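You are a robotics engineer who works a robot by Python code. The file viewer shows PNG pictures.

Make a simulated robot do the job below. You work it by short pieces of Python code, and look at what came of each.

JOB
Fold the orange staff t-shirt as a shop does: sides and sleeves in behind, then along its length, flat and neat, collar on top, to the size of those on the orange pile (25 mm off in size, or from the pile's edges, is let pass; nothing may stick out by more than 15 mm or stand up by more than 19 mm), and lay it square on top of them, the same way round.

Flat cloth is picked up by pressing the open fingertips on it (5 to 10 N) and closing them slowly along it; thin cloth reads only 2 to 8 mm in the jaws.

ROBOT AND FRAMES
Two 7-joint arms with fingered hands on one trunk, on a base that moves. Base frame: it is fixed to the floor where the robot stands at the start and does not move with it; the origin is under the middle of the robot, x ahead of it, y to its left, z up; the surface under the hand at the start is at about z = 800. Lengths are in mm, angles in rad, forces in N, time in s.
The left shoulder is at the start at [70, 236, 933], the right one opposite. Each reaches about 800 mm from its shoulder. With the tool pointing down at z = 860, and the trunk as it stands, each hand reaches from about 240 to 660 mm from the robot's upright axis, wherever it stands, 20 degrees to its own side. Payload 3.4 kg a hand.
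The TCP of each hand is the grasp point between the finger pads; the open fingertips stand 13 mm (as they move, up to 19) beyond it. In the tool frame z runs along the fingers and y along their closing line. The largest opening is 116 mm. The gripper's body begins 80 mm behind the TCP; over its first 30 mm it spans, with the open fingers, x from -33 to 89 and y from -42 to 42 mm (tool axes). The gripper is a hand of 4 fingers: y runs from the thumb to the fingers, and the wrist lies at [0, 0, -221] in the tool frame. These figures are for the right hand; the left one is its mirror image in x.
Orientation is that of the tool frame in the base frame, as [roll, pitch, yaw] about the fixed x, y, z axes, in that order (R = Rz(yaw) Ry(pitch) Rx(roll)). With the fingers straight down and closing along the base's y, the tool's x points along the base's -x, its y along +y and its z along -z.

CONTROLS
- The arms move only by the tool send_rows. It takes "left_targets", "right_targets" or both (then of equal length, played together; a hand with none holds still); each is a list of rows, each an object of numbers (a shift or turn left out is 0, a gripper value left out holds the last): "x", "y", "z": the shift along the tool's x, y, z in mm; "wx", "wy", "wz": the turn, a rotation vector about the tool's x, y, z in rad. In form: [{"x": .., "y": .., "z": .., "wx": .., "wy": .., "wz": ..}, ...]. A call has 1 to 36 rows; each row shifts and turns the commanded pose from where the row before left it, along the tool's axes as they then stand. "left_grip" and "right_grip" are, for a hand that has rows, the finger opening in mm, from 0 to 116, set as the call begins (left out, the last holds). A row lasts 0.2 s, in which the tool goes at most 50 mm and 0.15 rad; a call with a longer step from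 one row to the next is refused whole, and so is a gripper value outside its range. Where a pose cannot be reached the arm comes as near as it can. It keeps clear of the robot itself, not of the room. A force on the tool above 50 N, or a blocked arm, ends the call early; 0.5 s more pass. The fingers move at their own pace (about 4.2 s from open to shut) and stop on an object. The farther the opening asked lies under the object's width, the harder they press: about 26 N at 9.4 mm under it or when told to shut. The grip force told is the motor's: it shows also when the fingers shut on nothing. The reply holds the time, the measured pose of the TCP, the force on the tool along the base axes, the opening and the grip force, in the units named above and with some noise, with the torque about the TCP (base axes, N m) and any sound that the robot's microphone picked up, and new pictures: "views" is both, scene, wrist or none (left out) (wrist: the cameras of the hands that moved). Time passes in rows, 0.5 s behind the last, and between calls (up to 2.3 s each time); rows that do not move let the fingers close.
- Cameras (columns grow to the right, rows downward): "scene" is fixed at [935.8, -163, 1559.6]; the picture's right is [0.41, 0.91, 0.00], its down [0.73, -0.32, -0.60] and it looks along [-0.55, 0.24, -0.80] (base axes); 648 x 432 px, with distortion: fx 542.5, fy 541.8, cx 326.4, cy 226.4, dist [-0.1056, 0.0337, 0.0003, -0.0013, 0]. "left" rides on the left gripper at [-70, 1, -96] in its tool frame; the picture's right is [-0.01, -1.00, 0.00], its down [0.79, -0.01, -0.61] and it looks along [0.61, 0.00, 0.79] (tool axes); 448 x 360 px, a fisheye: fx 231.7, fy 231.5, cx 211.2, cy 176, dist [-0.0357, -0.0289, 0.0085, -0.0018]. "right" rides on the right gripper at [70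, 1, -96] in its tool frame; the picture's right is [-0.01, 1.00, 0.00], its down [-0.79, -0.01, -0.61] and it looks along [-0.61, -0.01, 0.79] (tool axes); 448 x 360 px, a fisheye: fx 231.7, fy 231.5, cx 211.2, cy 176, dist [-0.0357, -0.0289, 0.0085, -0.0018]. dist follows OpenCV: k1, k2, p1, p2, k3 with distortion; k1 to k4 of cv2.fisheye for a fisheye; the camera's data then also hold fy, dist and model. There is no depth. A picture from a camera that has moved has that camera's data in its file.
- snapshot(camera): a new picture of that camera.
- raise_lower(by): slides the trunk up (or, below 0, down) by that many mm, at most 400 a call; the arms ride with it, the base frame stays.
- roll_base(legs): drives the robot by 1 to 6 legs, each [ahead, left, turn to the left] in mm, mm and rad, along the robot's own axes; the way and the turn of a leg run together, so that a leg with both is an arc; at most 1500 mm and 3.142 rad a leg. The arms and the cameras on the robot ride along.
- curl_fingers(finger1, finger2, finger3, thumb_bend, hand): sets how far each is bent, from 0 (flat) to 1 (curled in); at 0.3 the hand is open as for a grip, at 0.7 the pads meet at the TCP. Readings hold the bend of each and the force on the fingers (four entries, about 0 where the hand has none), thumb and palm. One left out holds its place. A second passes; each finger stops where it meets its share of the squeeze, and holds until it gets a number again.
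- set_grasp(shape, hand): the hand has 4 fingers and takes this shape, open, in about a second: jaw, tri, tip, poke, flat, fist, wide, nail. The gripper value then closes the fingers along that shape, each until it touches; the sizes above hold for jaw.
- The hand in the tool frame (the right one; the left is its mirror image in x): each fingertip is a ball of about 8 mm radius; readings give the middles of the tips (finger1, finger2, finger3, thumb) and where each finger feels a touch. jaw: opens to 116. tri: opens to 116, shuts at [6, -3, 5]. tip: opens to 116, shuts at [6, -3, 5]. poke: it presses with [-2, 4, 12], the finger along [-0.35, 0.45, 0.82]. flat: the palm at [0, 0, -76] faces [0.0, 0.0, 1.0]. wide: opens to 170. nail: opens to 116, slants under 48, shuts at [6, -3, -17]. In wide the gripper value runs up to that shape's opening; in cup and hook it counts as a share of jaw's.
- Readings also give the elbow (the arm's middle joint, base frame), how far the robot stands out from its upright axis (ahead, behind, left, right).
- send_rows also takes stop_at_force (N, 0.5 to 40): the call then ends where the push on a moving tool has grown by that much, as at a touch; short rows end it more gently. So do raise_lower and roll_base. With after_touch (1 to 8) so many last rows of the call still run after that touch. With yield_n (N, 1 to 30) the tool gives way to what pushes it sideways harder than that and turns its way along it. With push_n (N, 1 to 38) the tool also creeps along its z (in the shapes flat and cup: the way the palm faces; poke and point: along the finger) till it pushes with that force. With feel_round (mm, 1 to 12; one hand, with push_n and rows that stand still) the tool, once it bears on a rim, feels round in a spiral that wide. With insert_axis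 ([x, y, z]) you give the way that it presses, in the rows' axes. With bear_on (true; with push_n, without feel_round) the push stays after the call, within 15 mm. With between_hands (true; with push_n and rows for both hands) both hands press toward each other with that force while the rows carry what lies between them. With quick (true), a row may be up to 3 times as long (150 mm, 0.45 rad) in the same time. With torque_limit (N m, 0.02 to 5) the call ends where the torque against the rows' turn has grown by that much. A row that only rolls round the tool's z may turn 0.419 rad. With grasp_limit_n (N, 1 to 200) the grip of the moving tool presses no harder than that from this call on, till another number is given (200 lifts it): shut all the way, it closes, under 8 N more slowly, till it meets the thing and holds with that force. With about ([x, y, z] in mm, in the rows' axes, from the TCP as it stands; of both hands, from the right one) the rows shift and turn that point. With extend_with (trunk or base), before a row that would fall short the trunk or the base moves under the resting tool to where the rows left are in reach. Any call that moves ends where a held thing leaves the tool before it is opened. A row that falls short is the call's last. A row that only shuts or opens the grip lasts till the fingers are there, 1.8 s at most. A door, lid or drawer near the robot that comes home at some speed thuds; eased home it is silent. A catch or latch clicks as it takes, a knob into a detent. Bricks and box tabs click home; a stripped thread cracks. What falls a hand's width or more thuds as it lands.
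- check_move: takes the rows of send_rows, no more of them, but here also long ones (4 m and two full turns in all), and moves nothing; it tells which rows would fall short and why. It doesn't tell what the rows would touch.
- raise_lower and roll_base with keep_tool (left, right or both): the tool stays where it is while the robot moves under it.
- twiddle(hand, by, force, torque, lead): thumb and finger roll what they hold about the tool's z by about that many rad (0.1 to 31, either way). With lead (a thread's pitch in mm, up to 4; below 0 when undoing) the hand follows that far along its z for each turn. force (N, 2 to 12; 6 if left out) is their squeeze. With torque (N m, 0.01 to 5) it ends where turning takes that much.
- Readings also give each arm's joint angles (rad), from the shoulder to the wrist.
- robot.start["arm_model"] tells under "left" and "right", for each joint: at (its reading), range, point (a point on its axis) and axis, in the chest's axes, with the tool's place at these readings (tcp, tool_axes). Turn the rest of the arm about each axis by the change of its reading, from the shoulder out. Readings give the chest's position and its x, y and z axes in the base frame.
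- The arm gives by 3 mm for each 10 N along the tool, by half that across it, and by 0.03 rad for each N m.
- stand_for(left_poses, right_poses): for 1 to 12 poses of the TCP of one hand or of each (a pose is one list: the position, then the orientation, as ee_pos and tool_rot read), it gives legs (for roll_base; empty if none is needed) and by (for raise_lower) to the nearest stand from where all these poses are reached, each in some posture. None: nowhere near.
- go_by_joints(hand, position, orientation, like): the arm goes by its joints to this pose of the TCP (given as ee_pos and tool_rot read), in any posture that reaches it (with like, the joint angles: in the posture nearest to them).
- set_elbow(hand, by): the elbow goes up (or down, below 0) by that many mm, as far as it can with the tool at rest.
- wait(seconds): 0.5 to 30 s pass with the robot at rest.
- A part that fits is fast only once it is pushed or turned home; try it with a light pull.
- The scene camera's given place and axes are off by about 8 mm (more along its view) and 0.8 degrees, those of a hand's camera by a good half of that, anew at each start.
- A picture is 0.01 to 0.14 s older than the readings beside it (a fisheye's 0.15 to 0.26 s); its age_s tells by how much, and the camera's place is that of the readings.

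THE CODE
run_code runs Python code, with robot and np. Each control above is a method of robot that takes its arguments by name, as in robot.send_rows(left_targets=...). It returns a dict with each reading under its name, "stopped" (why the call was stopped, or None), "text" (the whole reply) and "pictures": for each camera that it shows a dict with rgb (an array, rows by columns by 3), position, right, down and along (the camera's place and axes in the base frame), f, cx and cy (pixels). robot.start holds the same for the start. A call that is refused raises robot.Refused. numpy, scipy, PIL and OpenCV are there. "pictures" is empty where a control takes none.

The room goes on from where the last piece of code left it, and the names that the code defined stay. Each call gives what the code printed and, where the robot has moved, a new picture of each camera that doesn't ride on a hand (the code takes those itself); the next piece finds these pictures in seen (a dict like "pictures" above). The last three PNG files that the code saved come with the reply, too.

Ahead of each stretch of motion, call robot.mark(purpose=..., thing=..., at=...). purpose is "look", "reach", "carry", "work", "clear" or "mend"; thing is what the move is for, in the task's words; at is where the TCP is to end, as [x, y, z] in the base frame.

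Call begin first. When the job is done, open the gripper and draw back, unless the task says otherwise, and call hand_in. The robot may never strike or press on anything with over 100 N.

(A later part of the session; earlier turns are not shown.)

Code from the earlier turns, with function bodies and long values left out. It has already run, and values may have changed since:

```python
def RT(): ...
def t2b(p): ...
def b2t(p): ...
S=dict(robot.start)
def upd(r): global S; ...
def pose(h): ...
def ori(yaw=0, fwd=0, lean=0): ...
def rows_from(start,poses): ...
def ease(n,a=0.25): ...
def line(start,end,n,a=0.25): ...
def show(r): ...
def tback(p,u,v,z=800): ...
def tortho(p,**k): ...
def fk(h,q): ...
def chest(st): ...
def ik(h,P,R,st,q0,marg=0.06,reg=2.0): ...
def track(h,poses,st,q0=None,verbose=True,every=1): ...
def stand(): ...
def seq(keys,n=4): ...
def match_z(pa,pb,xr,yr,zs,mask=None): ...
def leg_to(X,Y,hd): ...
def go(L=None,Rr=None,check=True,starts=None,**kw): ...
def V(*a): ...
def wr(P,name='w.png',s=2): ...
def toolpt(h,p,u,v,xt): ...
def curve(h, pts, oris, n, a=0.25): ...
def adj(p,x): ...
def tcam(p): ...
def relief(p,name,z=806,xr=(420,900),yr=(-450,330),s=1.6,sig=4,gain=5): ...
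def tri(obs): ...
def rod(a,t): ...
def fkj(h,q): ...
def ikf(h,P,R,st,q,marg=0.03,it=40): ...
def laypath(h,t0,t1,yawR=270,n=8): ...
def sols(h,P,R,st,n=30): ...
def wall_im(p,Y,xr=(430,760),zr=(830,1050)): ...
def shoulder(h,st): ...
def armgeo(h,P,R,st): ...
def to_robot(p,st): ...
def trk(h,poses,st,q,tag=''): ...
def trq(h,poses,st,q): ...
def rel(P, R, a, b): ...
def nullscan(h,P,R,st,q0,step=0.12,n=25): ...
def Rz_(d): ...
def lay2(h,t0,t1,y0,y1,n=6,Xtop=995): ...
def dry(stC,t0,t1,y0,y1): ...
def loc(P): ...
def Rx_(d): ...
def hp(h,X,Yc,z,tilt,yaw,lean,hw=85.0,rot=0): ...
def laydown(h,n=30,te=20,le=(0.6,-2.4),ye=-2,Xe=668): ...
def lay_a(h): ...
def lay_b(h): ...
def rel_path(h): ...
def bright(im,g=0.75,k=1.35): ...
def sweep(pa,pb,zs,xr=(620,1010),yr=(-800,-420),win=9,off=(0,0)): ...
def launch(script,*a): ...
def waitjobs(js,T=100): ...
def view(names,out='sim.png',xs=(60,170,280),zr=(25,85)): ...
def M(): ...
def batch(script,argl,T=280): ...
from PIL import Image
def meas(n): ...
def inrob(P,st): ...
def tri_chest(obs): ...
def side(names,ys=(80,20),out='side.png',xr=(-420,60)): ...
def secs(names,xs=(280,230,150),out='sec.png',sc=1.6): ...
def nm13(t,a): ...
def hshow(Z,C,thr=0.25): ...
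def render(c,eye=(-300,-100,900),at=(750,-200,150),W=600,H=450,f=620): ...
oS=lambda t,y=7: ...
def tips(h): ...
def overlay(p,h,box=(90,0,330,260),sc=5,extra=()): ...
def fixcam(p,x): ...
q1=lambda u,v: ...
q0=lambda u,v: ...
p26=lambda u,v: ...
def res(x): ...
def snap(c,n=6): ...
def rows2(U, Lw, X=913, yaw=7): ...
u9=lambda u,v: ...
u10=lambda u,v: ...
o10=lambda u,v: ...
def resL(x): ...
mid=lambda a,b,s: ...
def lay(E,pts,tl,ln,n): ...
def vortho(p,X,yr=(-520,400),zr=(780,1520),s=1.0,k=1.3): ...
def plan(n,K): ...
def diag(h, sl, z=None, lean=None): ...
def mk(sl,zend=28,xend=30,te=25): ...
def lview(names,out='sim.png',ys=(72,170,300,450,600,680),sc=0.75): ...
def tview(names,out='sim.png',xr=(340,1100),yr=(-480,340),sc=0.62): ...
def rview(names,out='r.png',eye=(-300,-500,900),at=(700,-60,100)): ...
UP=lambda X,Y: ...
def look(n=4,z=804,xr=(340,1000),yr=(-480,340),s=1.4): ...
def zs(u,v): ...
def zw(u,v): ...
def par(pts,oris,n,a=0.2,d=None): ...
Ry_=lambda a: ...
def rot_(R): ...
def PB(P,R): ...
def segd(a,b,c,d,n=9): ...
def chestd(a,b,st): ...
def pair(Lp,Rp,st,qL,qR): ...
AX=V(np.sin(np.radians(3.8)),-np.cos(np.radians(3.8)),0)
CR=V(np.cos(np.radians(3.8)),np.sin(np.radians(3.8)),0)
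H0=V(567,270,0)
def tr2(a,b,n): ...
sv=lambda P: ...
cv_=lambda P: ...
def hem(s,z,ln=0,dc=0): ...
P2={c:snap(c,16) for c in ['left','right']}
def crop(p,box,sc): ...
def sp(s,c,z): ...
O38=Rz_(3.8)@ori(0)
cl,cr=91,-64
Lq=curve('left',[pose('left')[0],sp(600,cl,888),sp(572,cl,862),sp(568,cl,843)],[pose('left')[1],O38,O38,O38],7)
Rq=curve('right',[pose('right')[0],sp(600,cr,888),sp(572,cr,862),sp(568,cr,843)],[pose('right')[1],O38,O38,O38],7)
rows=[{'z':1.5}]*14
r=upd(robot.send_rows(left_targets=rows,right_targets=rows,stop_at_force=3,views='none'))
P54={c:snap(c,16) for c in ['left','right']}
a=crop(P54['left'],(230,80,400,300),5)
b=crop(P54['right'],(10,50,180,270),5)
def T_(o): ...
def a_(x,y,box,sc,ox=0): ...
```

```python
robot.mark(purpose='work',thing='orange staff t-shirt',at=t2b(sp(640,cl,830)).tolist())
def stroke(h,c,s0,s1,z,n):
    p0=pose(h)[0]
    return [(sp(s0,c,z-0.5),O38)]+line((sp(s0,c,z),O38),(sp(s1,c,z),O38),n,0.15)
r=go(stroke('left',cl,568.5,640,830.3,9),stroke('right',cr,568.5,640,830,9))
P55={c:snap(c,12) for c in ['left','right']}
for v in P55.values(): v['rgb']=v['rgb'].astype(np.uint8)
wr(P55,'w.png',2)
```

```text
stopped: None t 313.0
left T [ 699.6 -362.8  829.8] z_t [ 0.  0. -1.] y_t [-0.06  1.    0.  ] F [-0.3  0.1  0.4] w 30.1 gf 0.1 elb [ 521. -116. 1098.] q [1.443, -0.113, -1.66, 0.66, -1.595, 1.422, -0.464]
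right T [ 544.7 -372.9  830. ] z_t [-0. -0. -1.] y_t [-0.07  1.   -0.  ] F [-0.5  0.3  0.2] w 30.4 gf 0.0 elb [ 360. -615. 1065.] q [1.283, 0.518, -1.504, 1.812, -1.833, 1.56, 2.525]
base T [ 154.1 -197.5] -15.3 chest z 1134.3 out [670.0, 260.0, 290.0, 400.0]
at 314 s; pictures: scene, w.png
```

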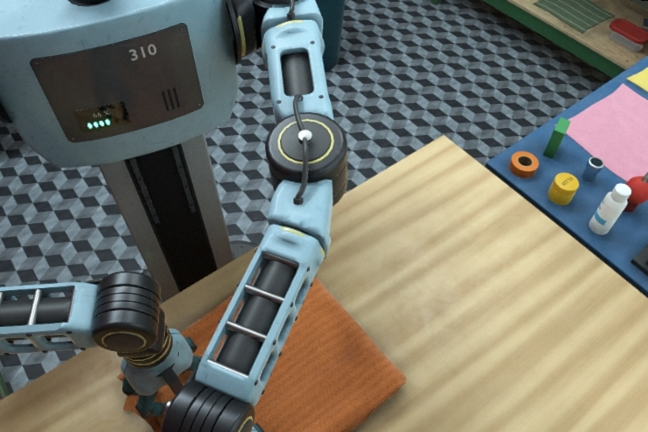

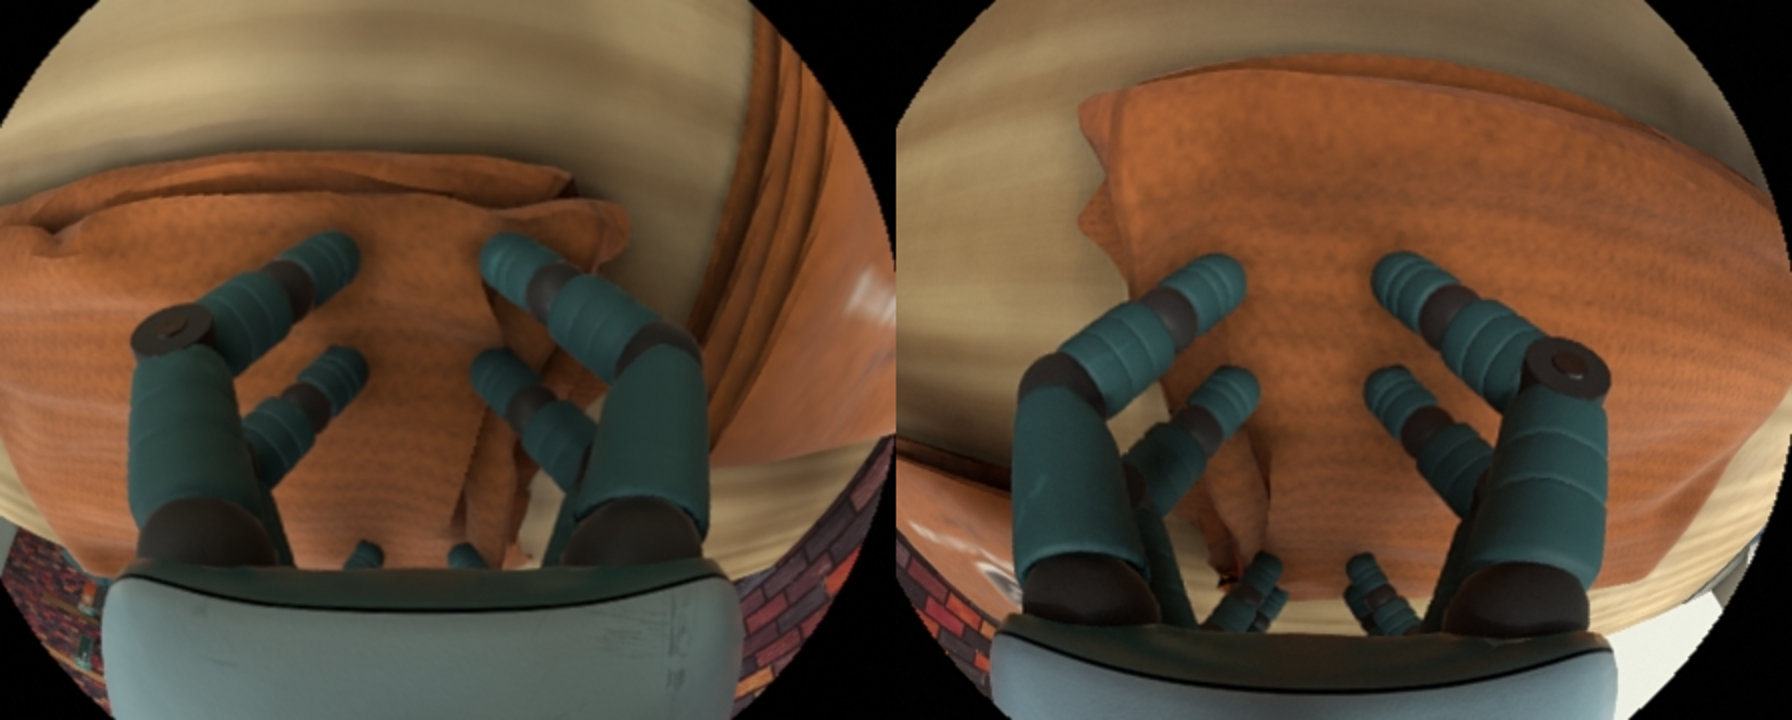

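```python
P55={c:snap(c,12) for c in ['left','right','scene']}
for v in P55.values(): v['rgb']=v['rgb'].astype(np.uint8)
tortho(P55['left'],z=818,xr=(440,780),yr=(-460,-40),s=2.5,grid=20,name='l.png')
tortho(P55['right'],z=818,xr=(440,780),yr=(-460,-40),s=2.5,grid=20,name='r.png')
tortho(P55['scene'],z=808,xr=(420,780),yr=(-460,-40),s=2.5,grid=20,name='a.png')
```

```text
at 314 s; pictures: l.png, r.png, a.png
```

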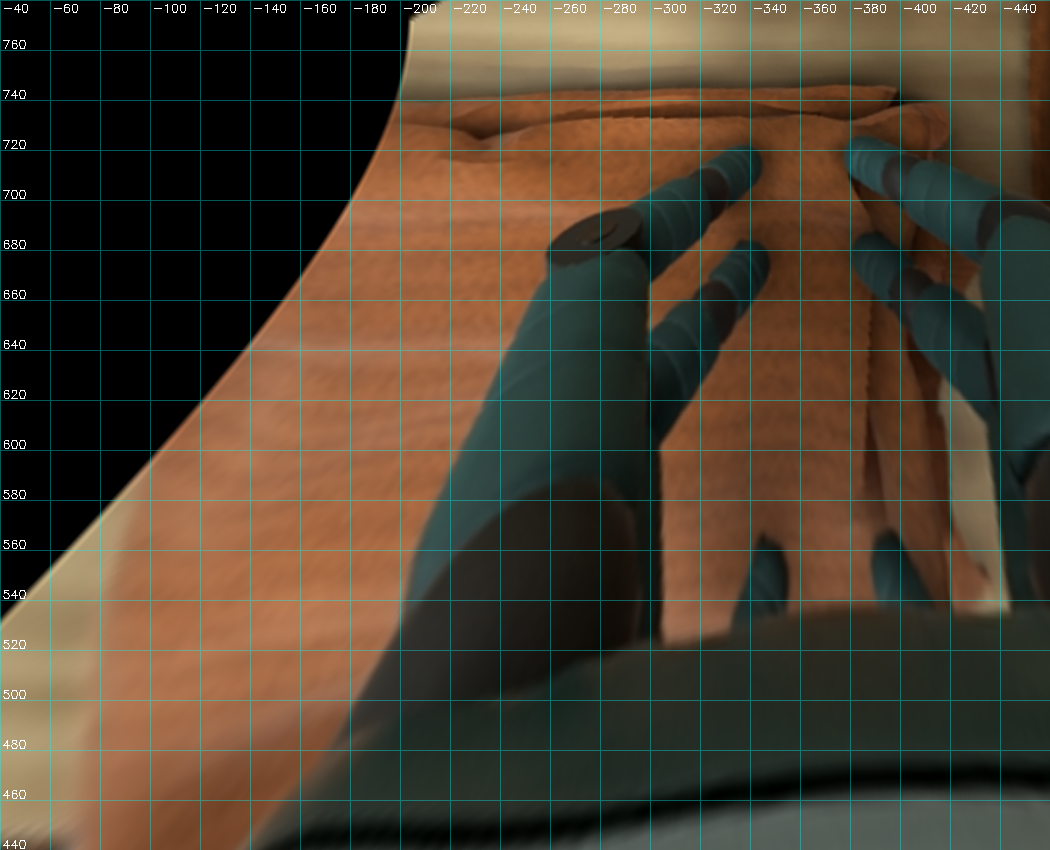

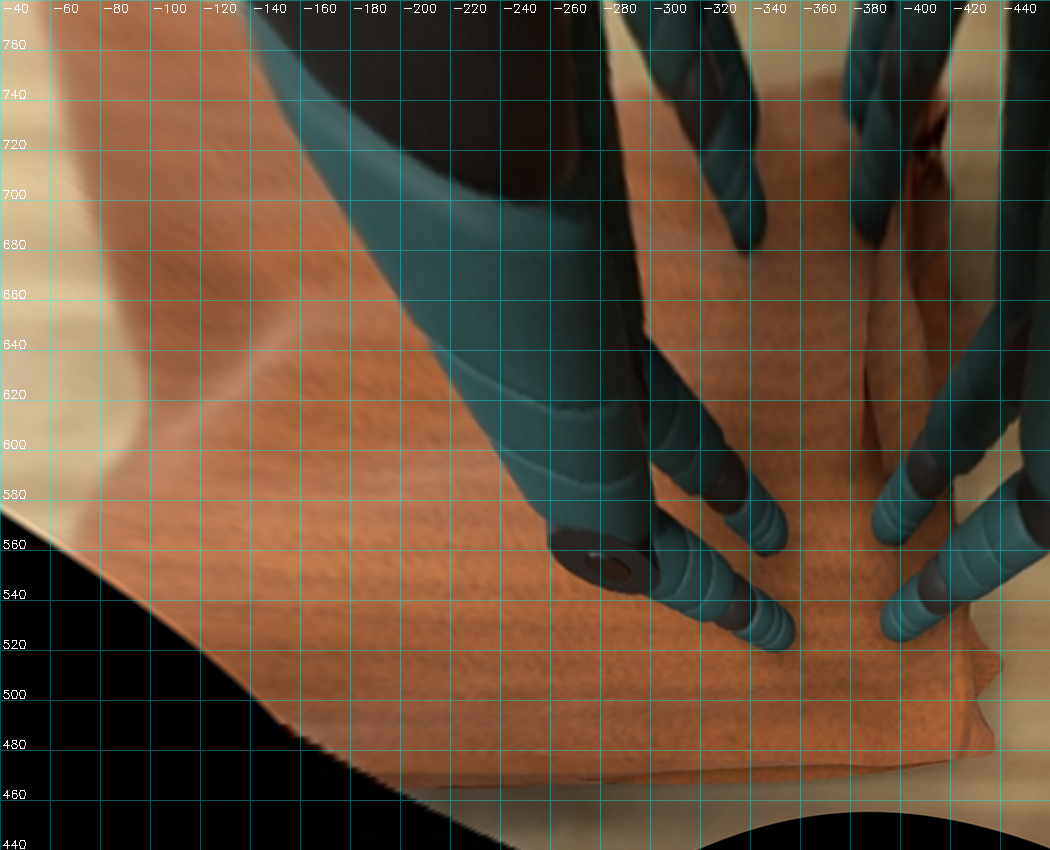

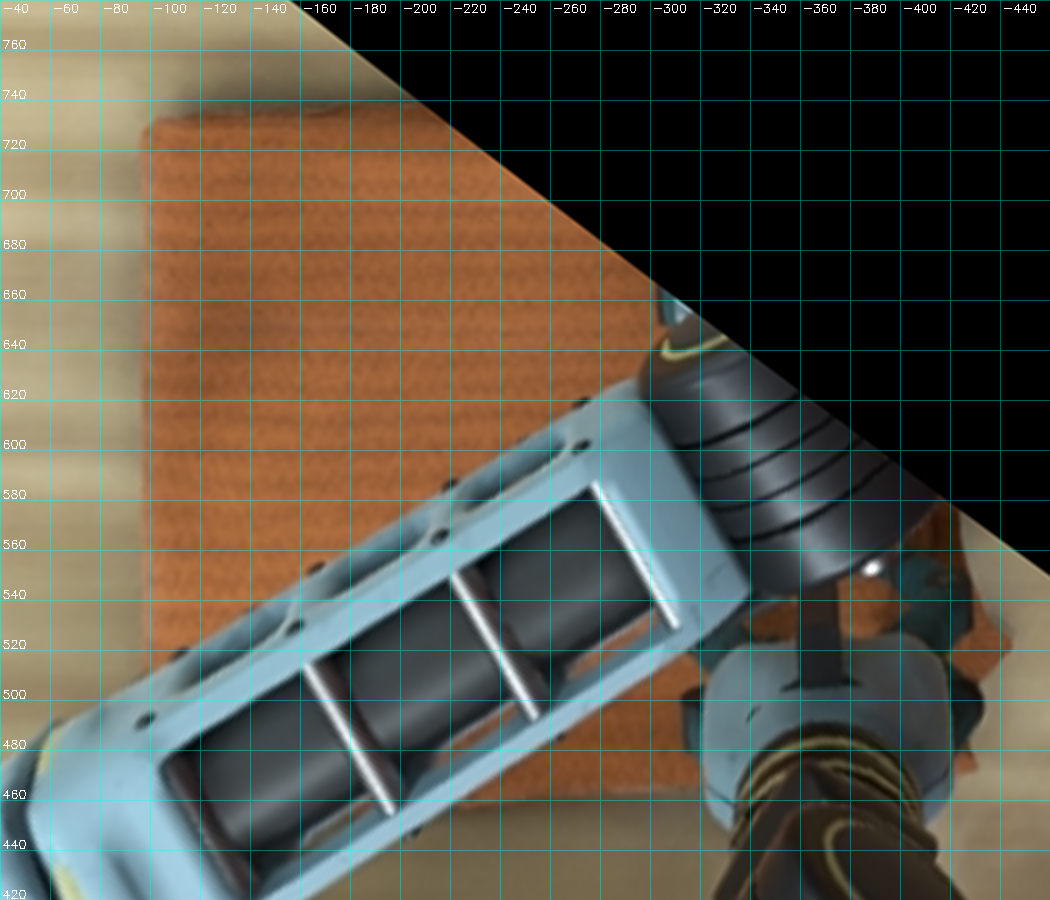

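```python
P55={c:snap(c,20) for c in ['left','right']}
a=crop(P55['left'],(190,70,340,295),5); b=crop(P55['right'],(80,90,230,315),5)
Image.fromarray(np.hstack([a,b]).astype(np.uint8)).save('z.png')
for v in P55.values(): v['rgb']=v['rgb'].astype(np.uint8)
print({k:S[k] for k in S if 'left' in k and ('bend' in k or 'touch' in k or 'finger' in k)})
```

```text
{'left_bend': [0.6, 0.6, 0.6, 0.59], 'left_finger forces': [0.0, 0.0, 0.0, 0.1, 0.0, 0.0], 'left_fingertips': [[-19.3, 22.9, 5.5], [19.7, 23.1, 4.8], [17.8, -23.5, 4.9], [-18.6, -23.0, 4.5]], 'left_touch': [None, None, [16.8, -54.6, 11.7], None]}
at 314 s; pictures: z.png
```

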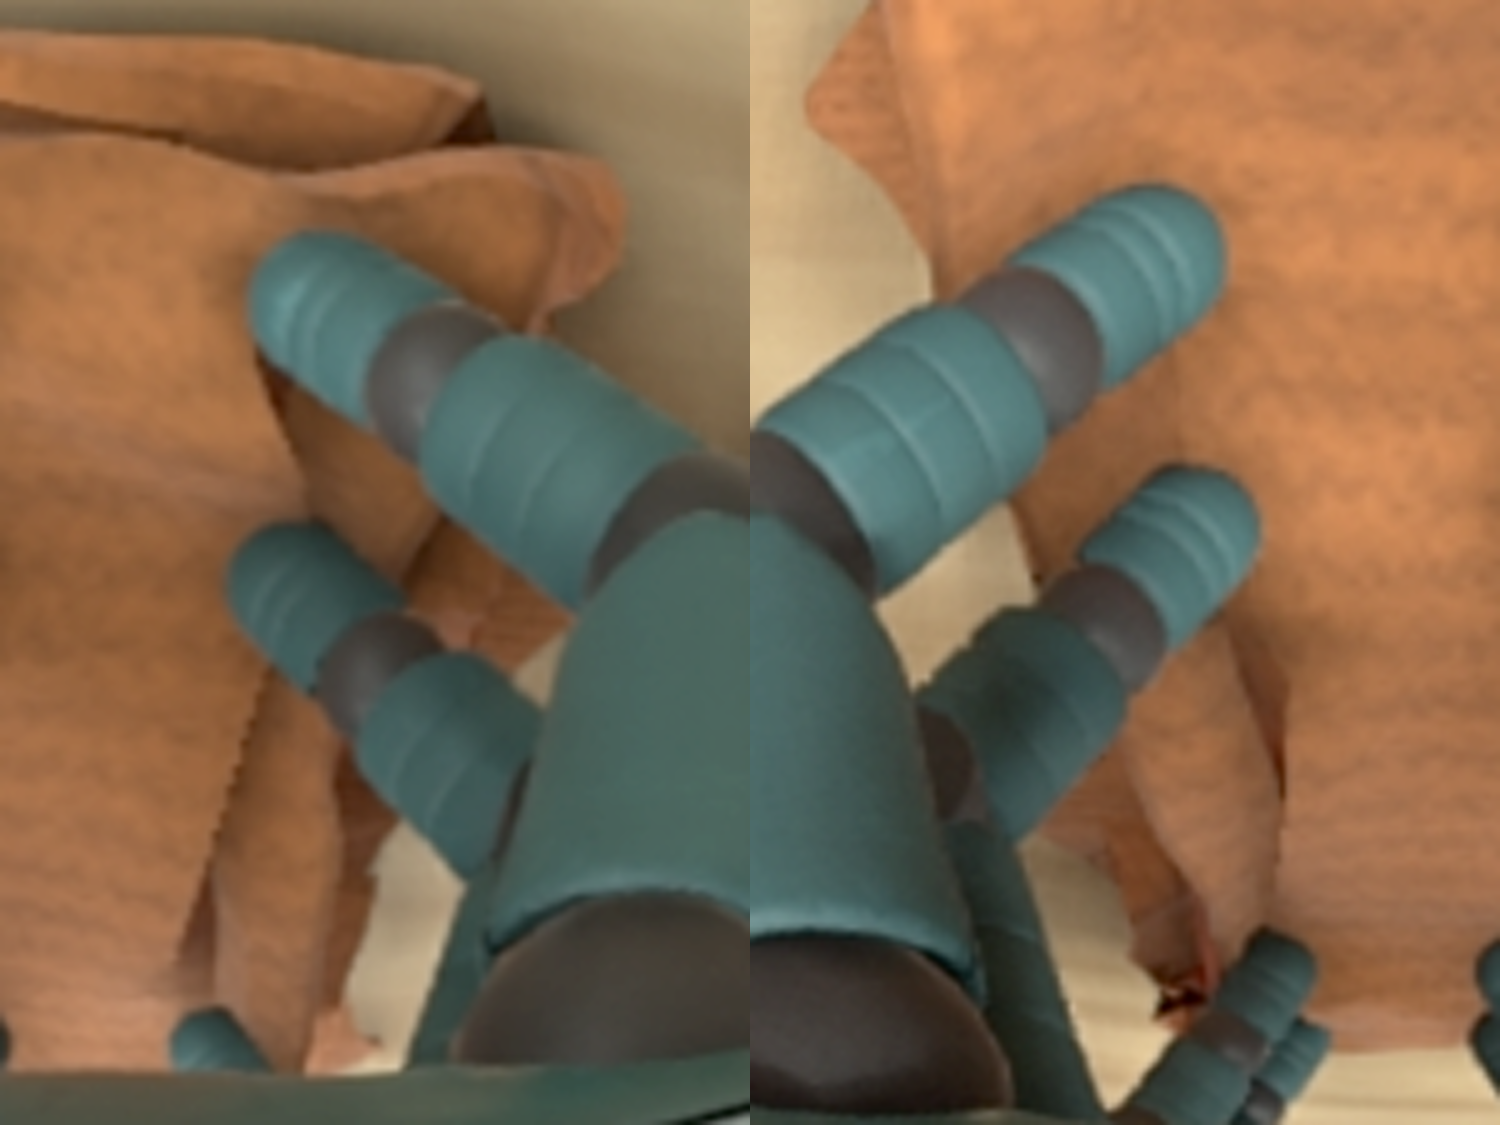

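```python
robot.mark(purpose='work',thing='orange staff t-shirt',at=t2b(sp(640,cl,826)).tolist())
OLn=Rz_(3.8)@Rx_(-5.6)@ori(0)
r=go(line(pose('left'),(sp(640.5,cl,826.0),OLn),3))
print(S['left_finger forces'],tips('left').round(1))
r=upd(robot.curl_fingers(finger3=0.43,thumb_bend=0.43,hand='left')); show(r)
print(S['left_finger forces'],tips('left').round(1))
P56={c:snap(c,12) for c in ['left','right']}
for v in P56.values(): v['rgb']=v['rgb'].astype(np.uint8)
wr(P56,'w.png',2)
```

```text
stopped: None t 315.3
left T [ 700.3 -362.1  826.7] z_t [ 0.01 -0.1  -1.  ] y_t [-0.07  0.99 -0.1 ] F [-0.5  1.4  2.8] w 30.4 gf 0.0 elb [ 535.  -84. 1094.] q [1.429, 0.012, -1.635, 0.84, -1.597, 1.333, -0.408]
right T [ 544.7 -372.8  830.1] z_t [-0. -0. -1.] y_t [-0.07  1.   -0.  ] F [-0.6  0.   0. ] w 30.1 gf 0.0 elb [ 360. -615. 1065.] q [1.283, 0.518, -1.504, 1.81, -1.833, 1.559, 2.524]
base T [ 154.1 -197.5] -15.3 chest z 1134.4 out [660.0, 260.0, 290.0, 400.0]
[0.0, 0.0, 0.0, 0.0, 0.1, 0.1] [[ 718.1 -338.6  819. ]
 [ 679.2 -340.9  819.6]
 [ 683.  -386.9  825.2]
 [ 720.4 -384.1  824.5]]
stopped: None t 316.3
left T [ 700.4 -362.1  826.7] z_t [ 0.01 -0.1  -1.  ] y_t [-0.07  0.99 -0.1 ] F [-0.5  0.7  2.1] w 54.6 gf 0.0 elb [ 535.  -84. 1094.] q [1.429, 0.012, -1.635, 0.84, -1.597, 1.335, -0.408]
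right T [ 544.6 -372.9  830.1] z_t [-0. -0. -1.] y_t [-0.07  1.   -0.  ] F [-0.4 -0.2  0.2] w 30.1 gf 0.0 elb [ 360. -615. 1065.] q [1.283, 0.518, -1.504, 1.81, -1.833, 1.559, 2.524]
base T [ 154.1 -197.5] -15.3 chest z 1134.3 out [660.0, 260.0, 290.0, 400.0]
[0.0, 0.0, 0.0, 0.0, 0.0, 0.1] [[ 718.2 -338.6  819. ]
 [ 679.2 -341.   819.6]
 [ 684.2 -410.3  825.7]
 [ 722.8 -407.9  826.6]]
at 316 s; pictures: scene, w.png
```

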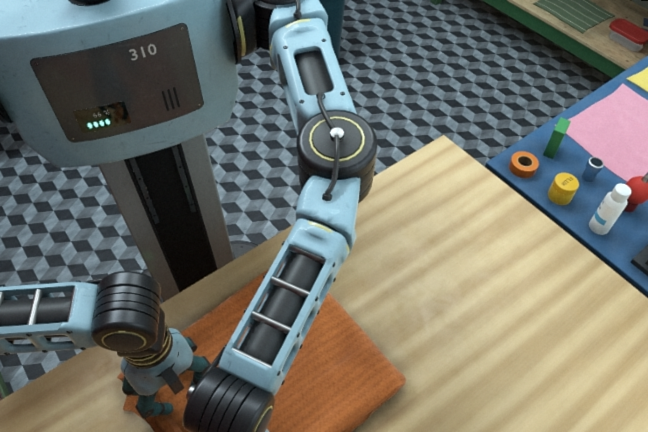

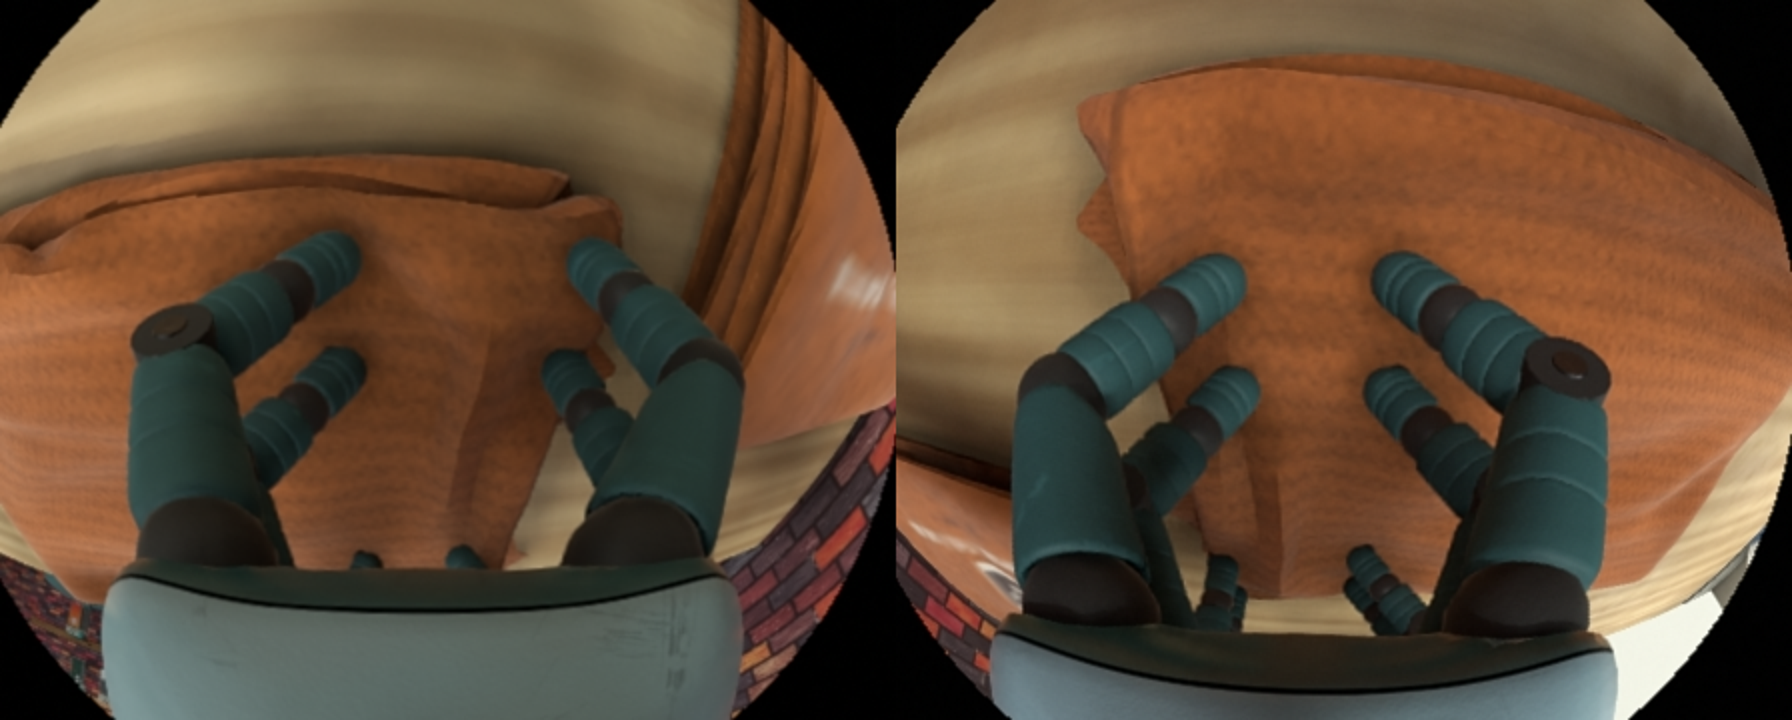

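```python
st=stand(); qL=np.array(S['left_joint angles']); qR=np.array(S['right_joint angles'])
C0=V(601.5,-267,0); A0=2.9   # packet centre, axis angle off -Y
def pk(C,ang,a,c,z):  # ang: turn from start; a along toward collar, c across (far side +)
    ax=Rz_(A0+ang)@V(0,-1,0); cx=Rz_(A0+ang)@V(1,0,0); return V(*(C+ax*a+cx*c)[:2],z)
aL,aR=-122,71
def hands(C,ang,zl=825,zr=824): 
    O=Rz_(A0+ang)@ori(90); return (pk(C,ang,aL,0,zl),O),(pk(C,ang,aR,0,zr),O)
from scipy.interpolate import PchipInterpolator
kd=[0,0.2,0.42,0.62,0.75,1.0]
kp=np.array([[601.5,-267,0],[612,-236,-20],[618,-210,-54],[600,-201,-82],[566,-200,-92.9],[493,-200,-92.9]])
fp=PchipInterpolator(kd,kp)
def slide(ts,zl=825,zr=824):
    H=[hands(V(*fp(t)[:2],0),fp(t)[2],zl,zr) for t in ts]; return [h[0] for h in H],[h[1] for h in H]
sL,sR=slide([0])
print(sL[0][0],sR[0][0])
Lq=curve('left',[pose('left')[0],pose('left')[0]+V(0,3,25),V(650,-250,885),sL[0][0]+V(0,0,40),sL[0][0]+V(0,0,12)],[pose('left')[1],pose('left')[1],Rz_(50)@ori(0),sL[0][1],sL[0][1]],16)
Rq=curve('right',[pose('right')[0],pose('right')[0]+V(0,0,22),V(570,-360,880),sR[0][0]+V(0,0,36),sR[0][0]+V(0,0,12)],[pose('right')[1],pose('right')[1],Rz_(50)@ori(0),sR[0][1],sR[0][1]],16)
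o=pair(Lq,Rq,st,qL,qR); print([np.round(x,2) for x in o])
q1,q2=o[:2]
for seg in np.linspace(0,1,6)[:-1]:
    a,b=slide(np.linspace(seg,seg+0.2,6)); o=pair(a,b,st,q1,q2); q1,q2=o[:2]; print(round(seg,1),a[-1][0].round(),b[-1][0].round(),[np.round(x,2) for x in o])
for t in np.linspace(0,1,11):
    v=fp(t); C=V(v[0],v[1],0); print(round(t,1),[pk(C,v[2],a,c,0)[:2].round().astype(int).tolist() for a,c in[(150,137),(170,70),(170,-130),(-170,137),(-170,-137)]])
```

```text
[ 595.32766131 -145.15623842  825.        ] [ 605.09209875 -337.90907436  824.        ]
[array([ 1.48,  0.89, -1.72,  2.03, -1.72,  1.4 ,  1.48]), array([ 1.37,  0.3 , -1.56,  1.5 , -1.76,  1.51,  0.89]), np.int64(0), np.int64(0), np.int64(131), np.int64(111), array([ 526.,  146., 1114.]), array([ 404., -566., 1081.])]
0.0 [ 648. -119.  825.] [ 591. -304.  824.] [array([ 1.48,  0.9 , -1.74,  1.85, -1.69,  1.36,  0.93]), array([ 1.33,  0.23, -1.56,  1.51, -1.8 ,  1.51,  1.32]), np.int64(0), np.int64(0), np.int64(193), np.int64(126), array([ 523.,  151., 1113.]), array([ 409., -547., 1070.])]
0.2 [ 709. -130.  825.] [ 565. -259.  824.] [array([ 1.48,  0.76, -1.72,  1.55, -1.63,  1.36,  0.23]), array([ 1.29,  0.14, -1.55,  1.55, -1.85,  1.55,  1.99]), np.int64(0), np.int64(0), np.int64(193), np.int64(118), array([ 540.,  116., 1112.]), array([ 415., -524., 1059.])]
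0.4 [ 722. -174.  825.] [ 534. -217.  824.] [array([ 1.48,  0.6 , -1.72,  1.39, -1.61,  1.37, -0.27]), array([ 1.24,  0.05, -1.53,  1.6 , -1.9 ,  1.6 ,  2.61]), np.int64(0), np.int64(0), np.int64(181), np.int64(108), array([ 554.,   73., 1109.]), array([ 417., -499., 1046.])]
0.6 [ 674. -200.  825.] [ 481. -200.  824.] [array([ 1.49,  0.6 , -1.73,  1.57, -1.64,  1.36, -0.32]), array([ 1.1 ,  0.04, -1.48,  1.76, -2.02,  1.72,  2.97]), np.int64(0), np.int64(0), np.int64(173), np.int64(102), array([ 554.,   73., 1111.]), array([ 405., -493., 1013.])]
0.8 [ 615. -200.  825.] [ 422. -200.  824.] [array([ 1.49,  0.66, -1.75,  1.82, -1.69,  1.36, -0.13]), array([ 0.76,  0.04, -1.34,  1.97, -2.31,  1.98,  2.97]), np.int64(0), np.int64(2), np.int64(178), np.int64(83), array([ 549.,   90., 1112.]), array([ 355., -480.,  941.])]
0.0 [[746, -410], [680, -433], [480, -443], [730, -90], [456, -104]]
0.1 [[728, -414], [660, -427], [461, -406], [761, -96], [489, -67]]
0.2 [[699, -420], [629, -419], [438, -360], [793, -114], [531, -33]]
0.3 [[653, -422], [586, -404], [416, -299], [822, -150], [589, -6]]
0.4 [[598, -414], [538, -377], [405, -228], [836, -200], [653, 4]]
0.5 [[542, -395], [494, -344], [404, -166], [828, -251], [704, -6]]
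0.6 [[488, -369], [453, -308], [408, -113], [799, -296], [737, -29]]
0.7 [[437, -343], [414, -277], [406, -77], [756, -330], [745, -56]]
0.8 [[402, -337], [382, -270], [382, -70], [722, -337], [722, -63]]
0.9 [[373, -337], [353, -270], [353, -70], [693, -337], [693, -63]]
1.0 [[343, -337], [323, -270], [323, -70], [663, -337], [663, -63]]
at 316 s; pictures: none, as the robot has not moved
```

```python
for Yc in (-235,-250):
    kp=np.array([[601.5,-267,0],[610,-243,-20],[618,-235,-54],[600,min(-235,Yc+6),-82],[566,Yc,-92.9],[493,Yc,-92.9]]); fp=PchipInterpolator(kd,kp)
    o=pair(Lq,Rq,st,qL,qR); q1,q2=o[:2]
    for seg in np.linspace(0,1,6)[:-1]:
        a,b=slide(np.linspace(seg,seg+0.2,6)); o=pair(a,b,st,q1,q2); q1,q2=o[:2]
    print(Yc,a[-1][0].round(),b[-1][0].round(),[np.round(x,2) for x in o])
    a,b=slide(np.linspace(0,1,15)[1:])
    Lc=[Lq[i] for i in range(1,16,2)]+a; Rc=[Rq[i] for i in range(1,16,2)]+b
    print(robot.check_move(left_targets=rows_from(pose('left'),Lc),right_targets=rows_from(pose('right'),Rc))['text'])
for t in np.linspace(0,0.5,6):
    v=fp(t); C=V(v[0],v[1],0); print(round(t,1),[pk(C,v[2],a,c,0)[:2].round().astype(int).tolist() for a,c in[(150,137),(170,70),(170,-130),(-170,137),(-170,-137)]])
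```

```text
-235 [ 615. -235.  825.] [ 422. -235.  824.] [array([ 1.49,  0.54, -1.74,  1.73, -1.67,  1.37, -0.1 ]), array([ 0.79,  0.17, -1.33,  2.07, -2.25,  1.96,  2.97]), np.int64(0), np.int64(0), np.int64(179), np.int64(99), array([ 557.,   58., 1110.]), array([ 351., -515.,  947.])]
every row is in reach
left fingertips at the last pose, as now bent (base frame): [[666.0, -62.0, 819.0], [629.0, -71.0, 819.0], [645.0, -139.0, 819.0], [682.0, -130.0, 819.0]]
right fingertips at the last pose, as now bent (base frame): [[442.0, -114.0, 819.0], [479.0, -105.0, 819.0], [489.0, -150.0, 819.0], [453.0, -159.0, 819.0]]
-250 [ 615. -250.  825.] [ 422. -250.  824.] [array([ 1.49,  0.49, -1.74,  1.68, -1.67,  1.37, -0.09]), array([ 0.82,  0.23, -1.34,  2.1 , -2.22,  1.93,  2.97]), np.int64(0), np.int64(0), np.int64(179), np.int64(107), array([ 559.,   43., 1109.]), array([ 350., -532.,  953.])]
every row is in reach
left fingertips at the last pose, as now bent (base frame): [[669.0, -77.0, 819.0], [632.0, -85.0, 819.0], [648.0, -153.0, 819.0], [685.0, -145.0, 819.0]]
right fingertips at the last pose, as now bent (base frame): [[445.0, -128.0, 819.0], [482.0, -120.0, 819.0], [493.0, -165.0, 819.0], [457.0, -174.0, 819.0]]
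0.0 [[746, -410], [680, -433], [480, -443], [730, -90], [456, -104]]
0.1 [[727, -416], [658, -429], [459, -408], [760, -97], [487, -69]]
0.2 [[697, -427], [627, -426], [436, -367], [791, -121], [529, -40]]
0.3 [[652, -438], [585, -419], [415, -314], [821, -165], [588, -21]]
0.4 [[598, -437], [538, -401], [405, -252], [836, -223], [653, -20]]
0.5 [[542, -427], [494, -376], [404, -198], [828, -283], [704, -38]]
at 316 s; pictures: scene
```

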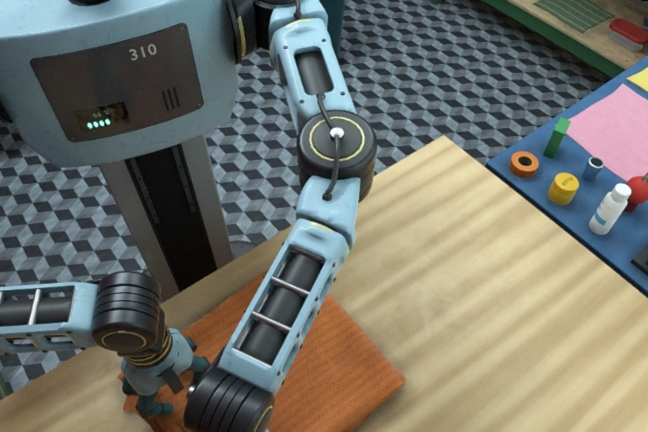

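```python
kd=[0,0.25,0.55,0.8,1.0]
kp=np.array([[601.5,-267,0],[609,-246,-20],[616,-238,-52],[612,-238,-78],[600,-238,-92.9]]); fp=PchipInterpolator(kd,kp)
sL,sR=slide([0])
robot.mark(purpose='reach',thing='orange staff t-shirt',at=t2b(sR[0][0]).tolist())
pl_,pr_=pose('left'),pose('right')
r=go(line(pl_,(pl_[0]+V(0,4,26),pl_[1]),3),line(pr_,(pr_[0]+V(0,0,24),pr_[1]),3))
pl_,pr_=pose('left'),pose('right')
Lq=par([pl_[0],V(675,-290,885),V(625,-190,890),sL[0][0]+V(0,0,30)],[pl_[1],Rz_(28)@ori(0),Rz_(66)@ori(0),sL[0][1]],15,0.15)
Rq=par([pr_[0],V(548,-372,880),V(580,-352,885),sR[0][0]+V(0,0,32)],[pr_[1],Rz_(33)@ori(0),Rz_(63)@ori(0),sR[0][1]],15,0.15)
print([np.round(x,2) for x in pair(Lq,Rq,stand(),np.array(S['left_joint angles']),np.array(S['right_joint angles']))])
r=go(Lq,Rq,left_grip=116,right_grip=116)
P57=look(8,808,(420,780),(-480,-40),2.2)
```

```text
stopped: stopped in row 3 (left hand): the held thing left the tool; the commanded pose is now the measured one t 317.3
left T [ 700.3 -358.5  851.5] z_t [ 0.01 -0.1  -1.  ] y_t [-0.07  0.99 -0.1 ] F [ 0.4 -0.4 -0.3] w 54.6 gf 0.1 elb [ 539.  -75. 1106.] q [1.473, 0.051, -1.62, 0.906, -1.583, 1.374, -0.384]
right T [ 545.3 -373.4  853.4] z_t [-0. -0. -1.] y_t [-0.07  1.   -0.  ] F [-0.1 -0.6  0.1] w 30.1 gf 0.0 elb [ 362. -617. 1074.] q [1.318, 0.522, -1.471, 1.829, -1.792, 1.602, 2.531]
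base T [ 154.1 -197.5] -15.3 chest z 1134.3 out [660.0, 260.0, 290.0, 410.0]
[array([ 1.51,  0.89, -1.7 ,  2.05, -1.68,  1.43,  1.48]), array([ 1.4 ,  0.3 , -1.53,  1.52, -1.74,  1.55,  0.9 ]), np.int64(0), np.int64(0), np.int64(150), np.int64(115), array([ 525.,  148., 1121.]), array([ 405., -567., 1089.])]
Traceback (most recent call last):
  File "code191", line 12, in <module>
    r=go(Lq,Rq,left_grip=116,right_grip=116)
  File "code11", line 11, in go
    r=upd(robot.send_rows(**a,**kw)); show(r); return r
          ~~~~~~~~~~~~~~~^^^^^^^^^^
Refused: row 7 steps farther than a row can; nothing moved
at 317 s; pictures: scene
```

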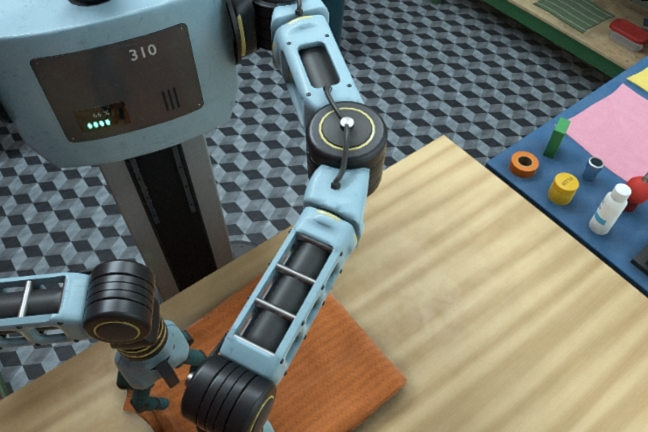

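```python
pl_,pr_=pose('left'),pose('right')
Lq=par([pl_[0],V(675,-290,885),V(625,-190,890),sL[0][0]+V(0,0,30)],[pl_[1],Rz_(33)@ori(0),Rz_(63)@ori(0),sL[0][1]],15,0.15)
Rq=par([pr_[0],V(548,-372,880),V(580,-352,885),sR[0][0]+V(0,0,32)],[pr_[1],Rz_(33)@ori(0),Rz_(63)@ori(0),sR[0][1]],15,0.15)
r=go(Lq,Rq,left_grip=116,right_grip=116)
P57=look(8,808,(420,780),(-480,-40),2.2)
```

```text
stopped: None t 321.7
left T [ 595.4 -145.5  855.2] z_t [ 0.  0. -1.] y_t [-1.   -0.05 -0.  ] F [ 0.6 -0.1 -0.2] w 115.6 gf 0.0 elb [ 517.  148. 1117.] q [1.497, 0.89, -1.67, 2.035, -1.689, 1.45, 1.468]
right T [ 605.4 -336.8  855.6] z_t [ 0.  0. -1.] y_t [-1.   -0.05 -0.  ] F [-0.5 -0.3  0.5] w 115.3 gf 0.1 elb [ 399. -564. 1088.] q [1.395, 0.293, -1.524, 1.496, -1.74, 1.552, 0.881]
base T [ 154.1 -197.5] -15.3 chest z 1134.3 out [560.0, 260.0, 500.0, 350.0]
at 322 s; pictures: scene, w.png, s.png, a.png
```

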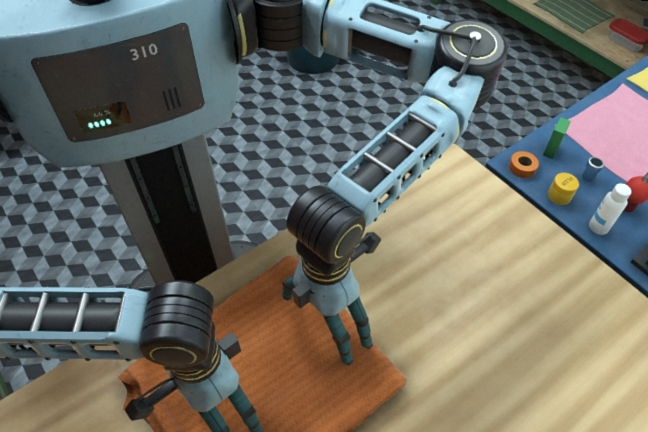

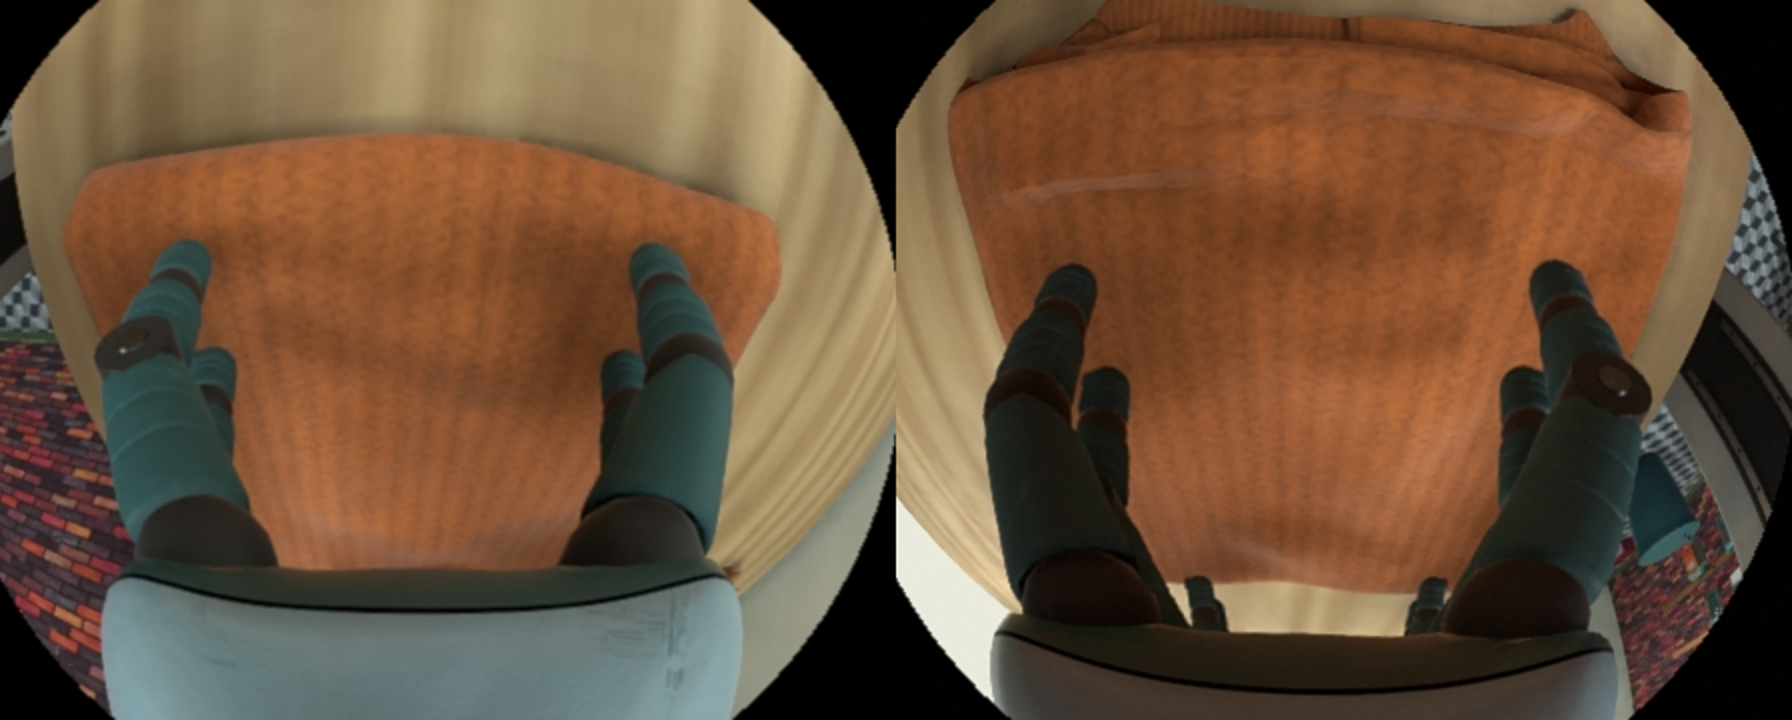

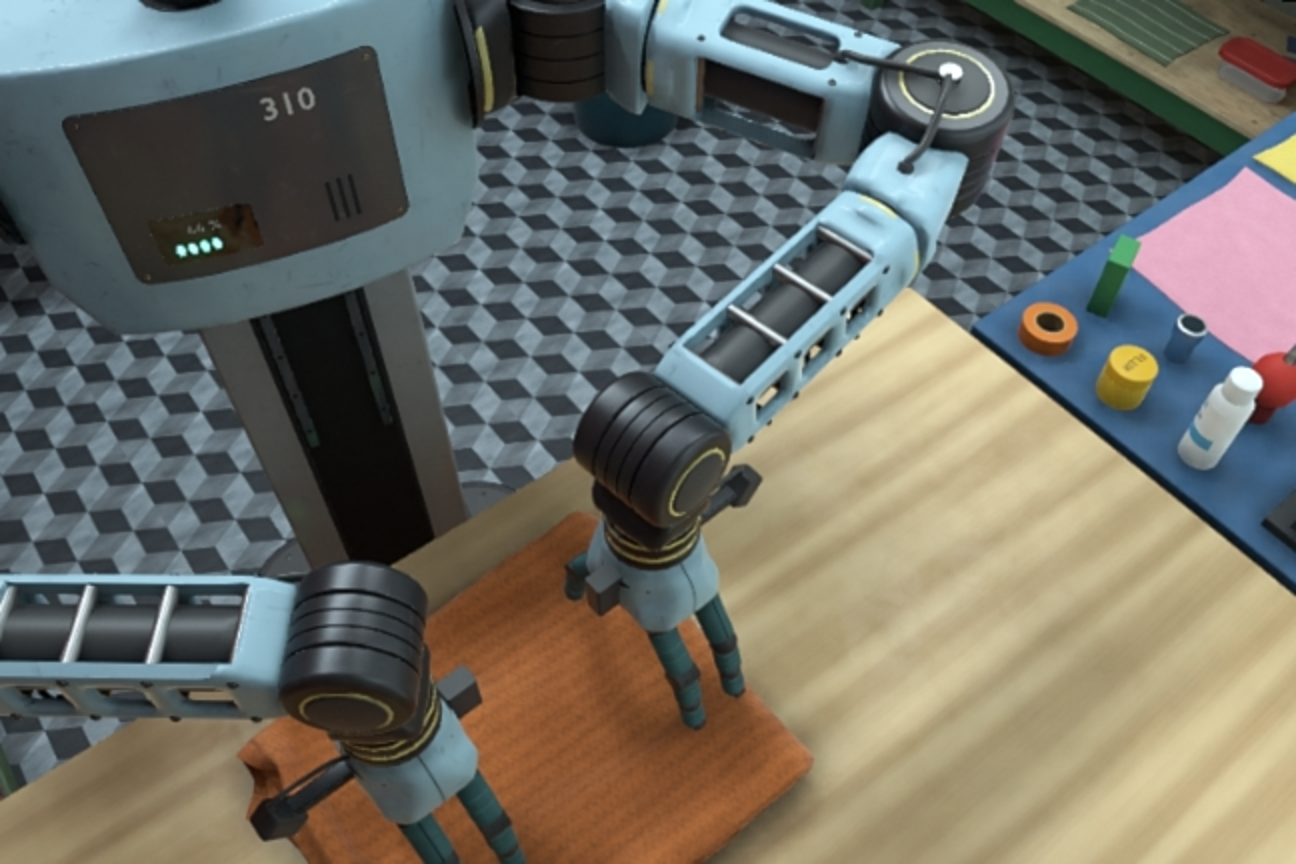

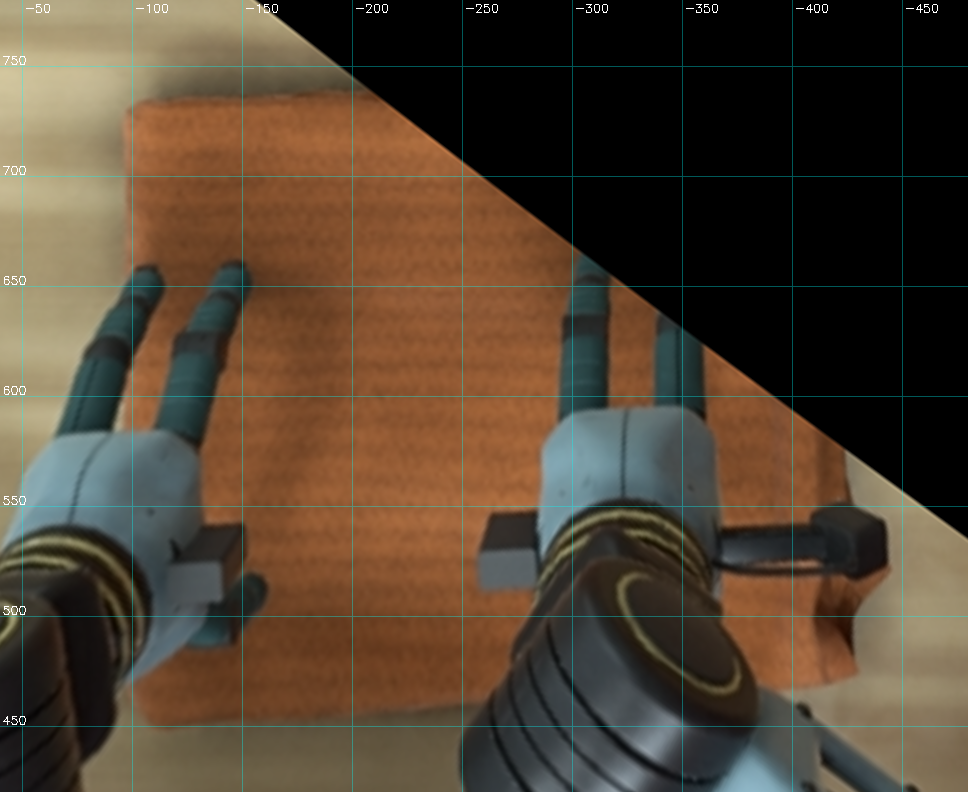

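```python
tortho(P57['left'],z=812,xr=(430,780),yr=(-260,-60),s=2.6,grid=20,name='l.png')
tortho(P57['right'],z=814,xr=(430,780),yr=(-470,-270),s=2.6,grid=20,name='r.png')
Image.fromarray(crop(snap('right',16),(0,0,448,150),4).astype(np.uint8)).save('z.png')
```

```text
at 322 s; pictures: l.png, r.png, z.png
```

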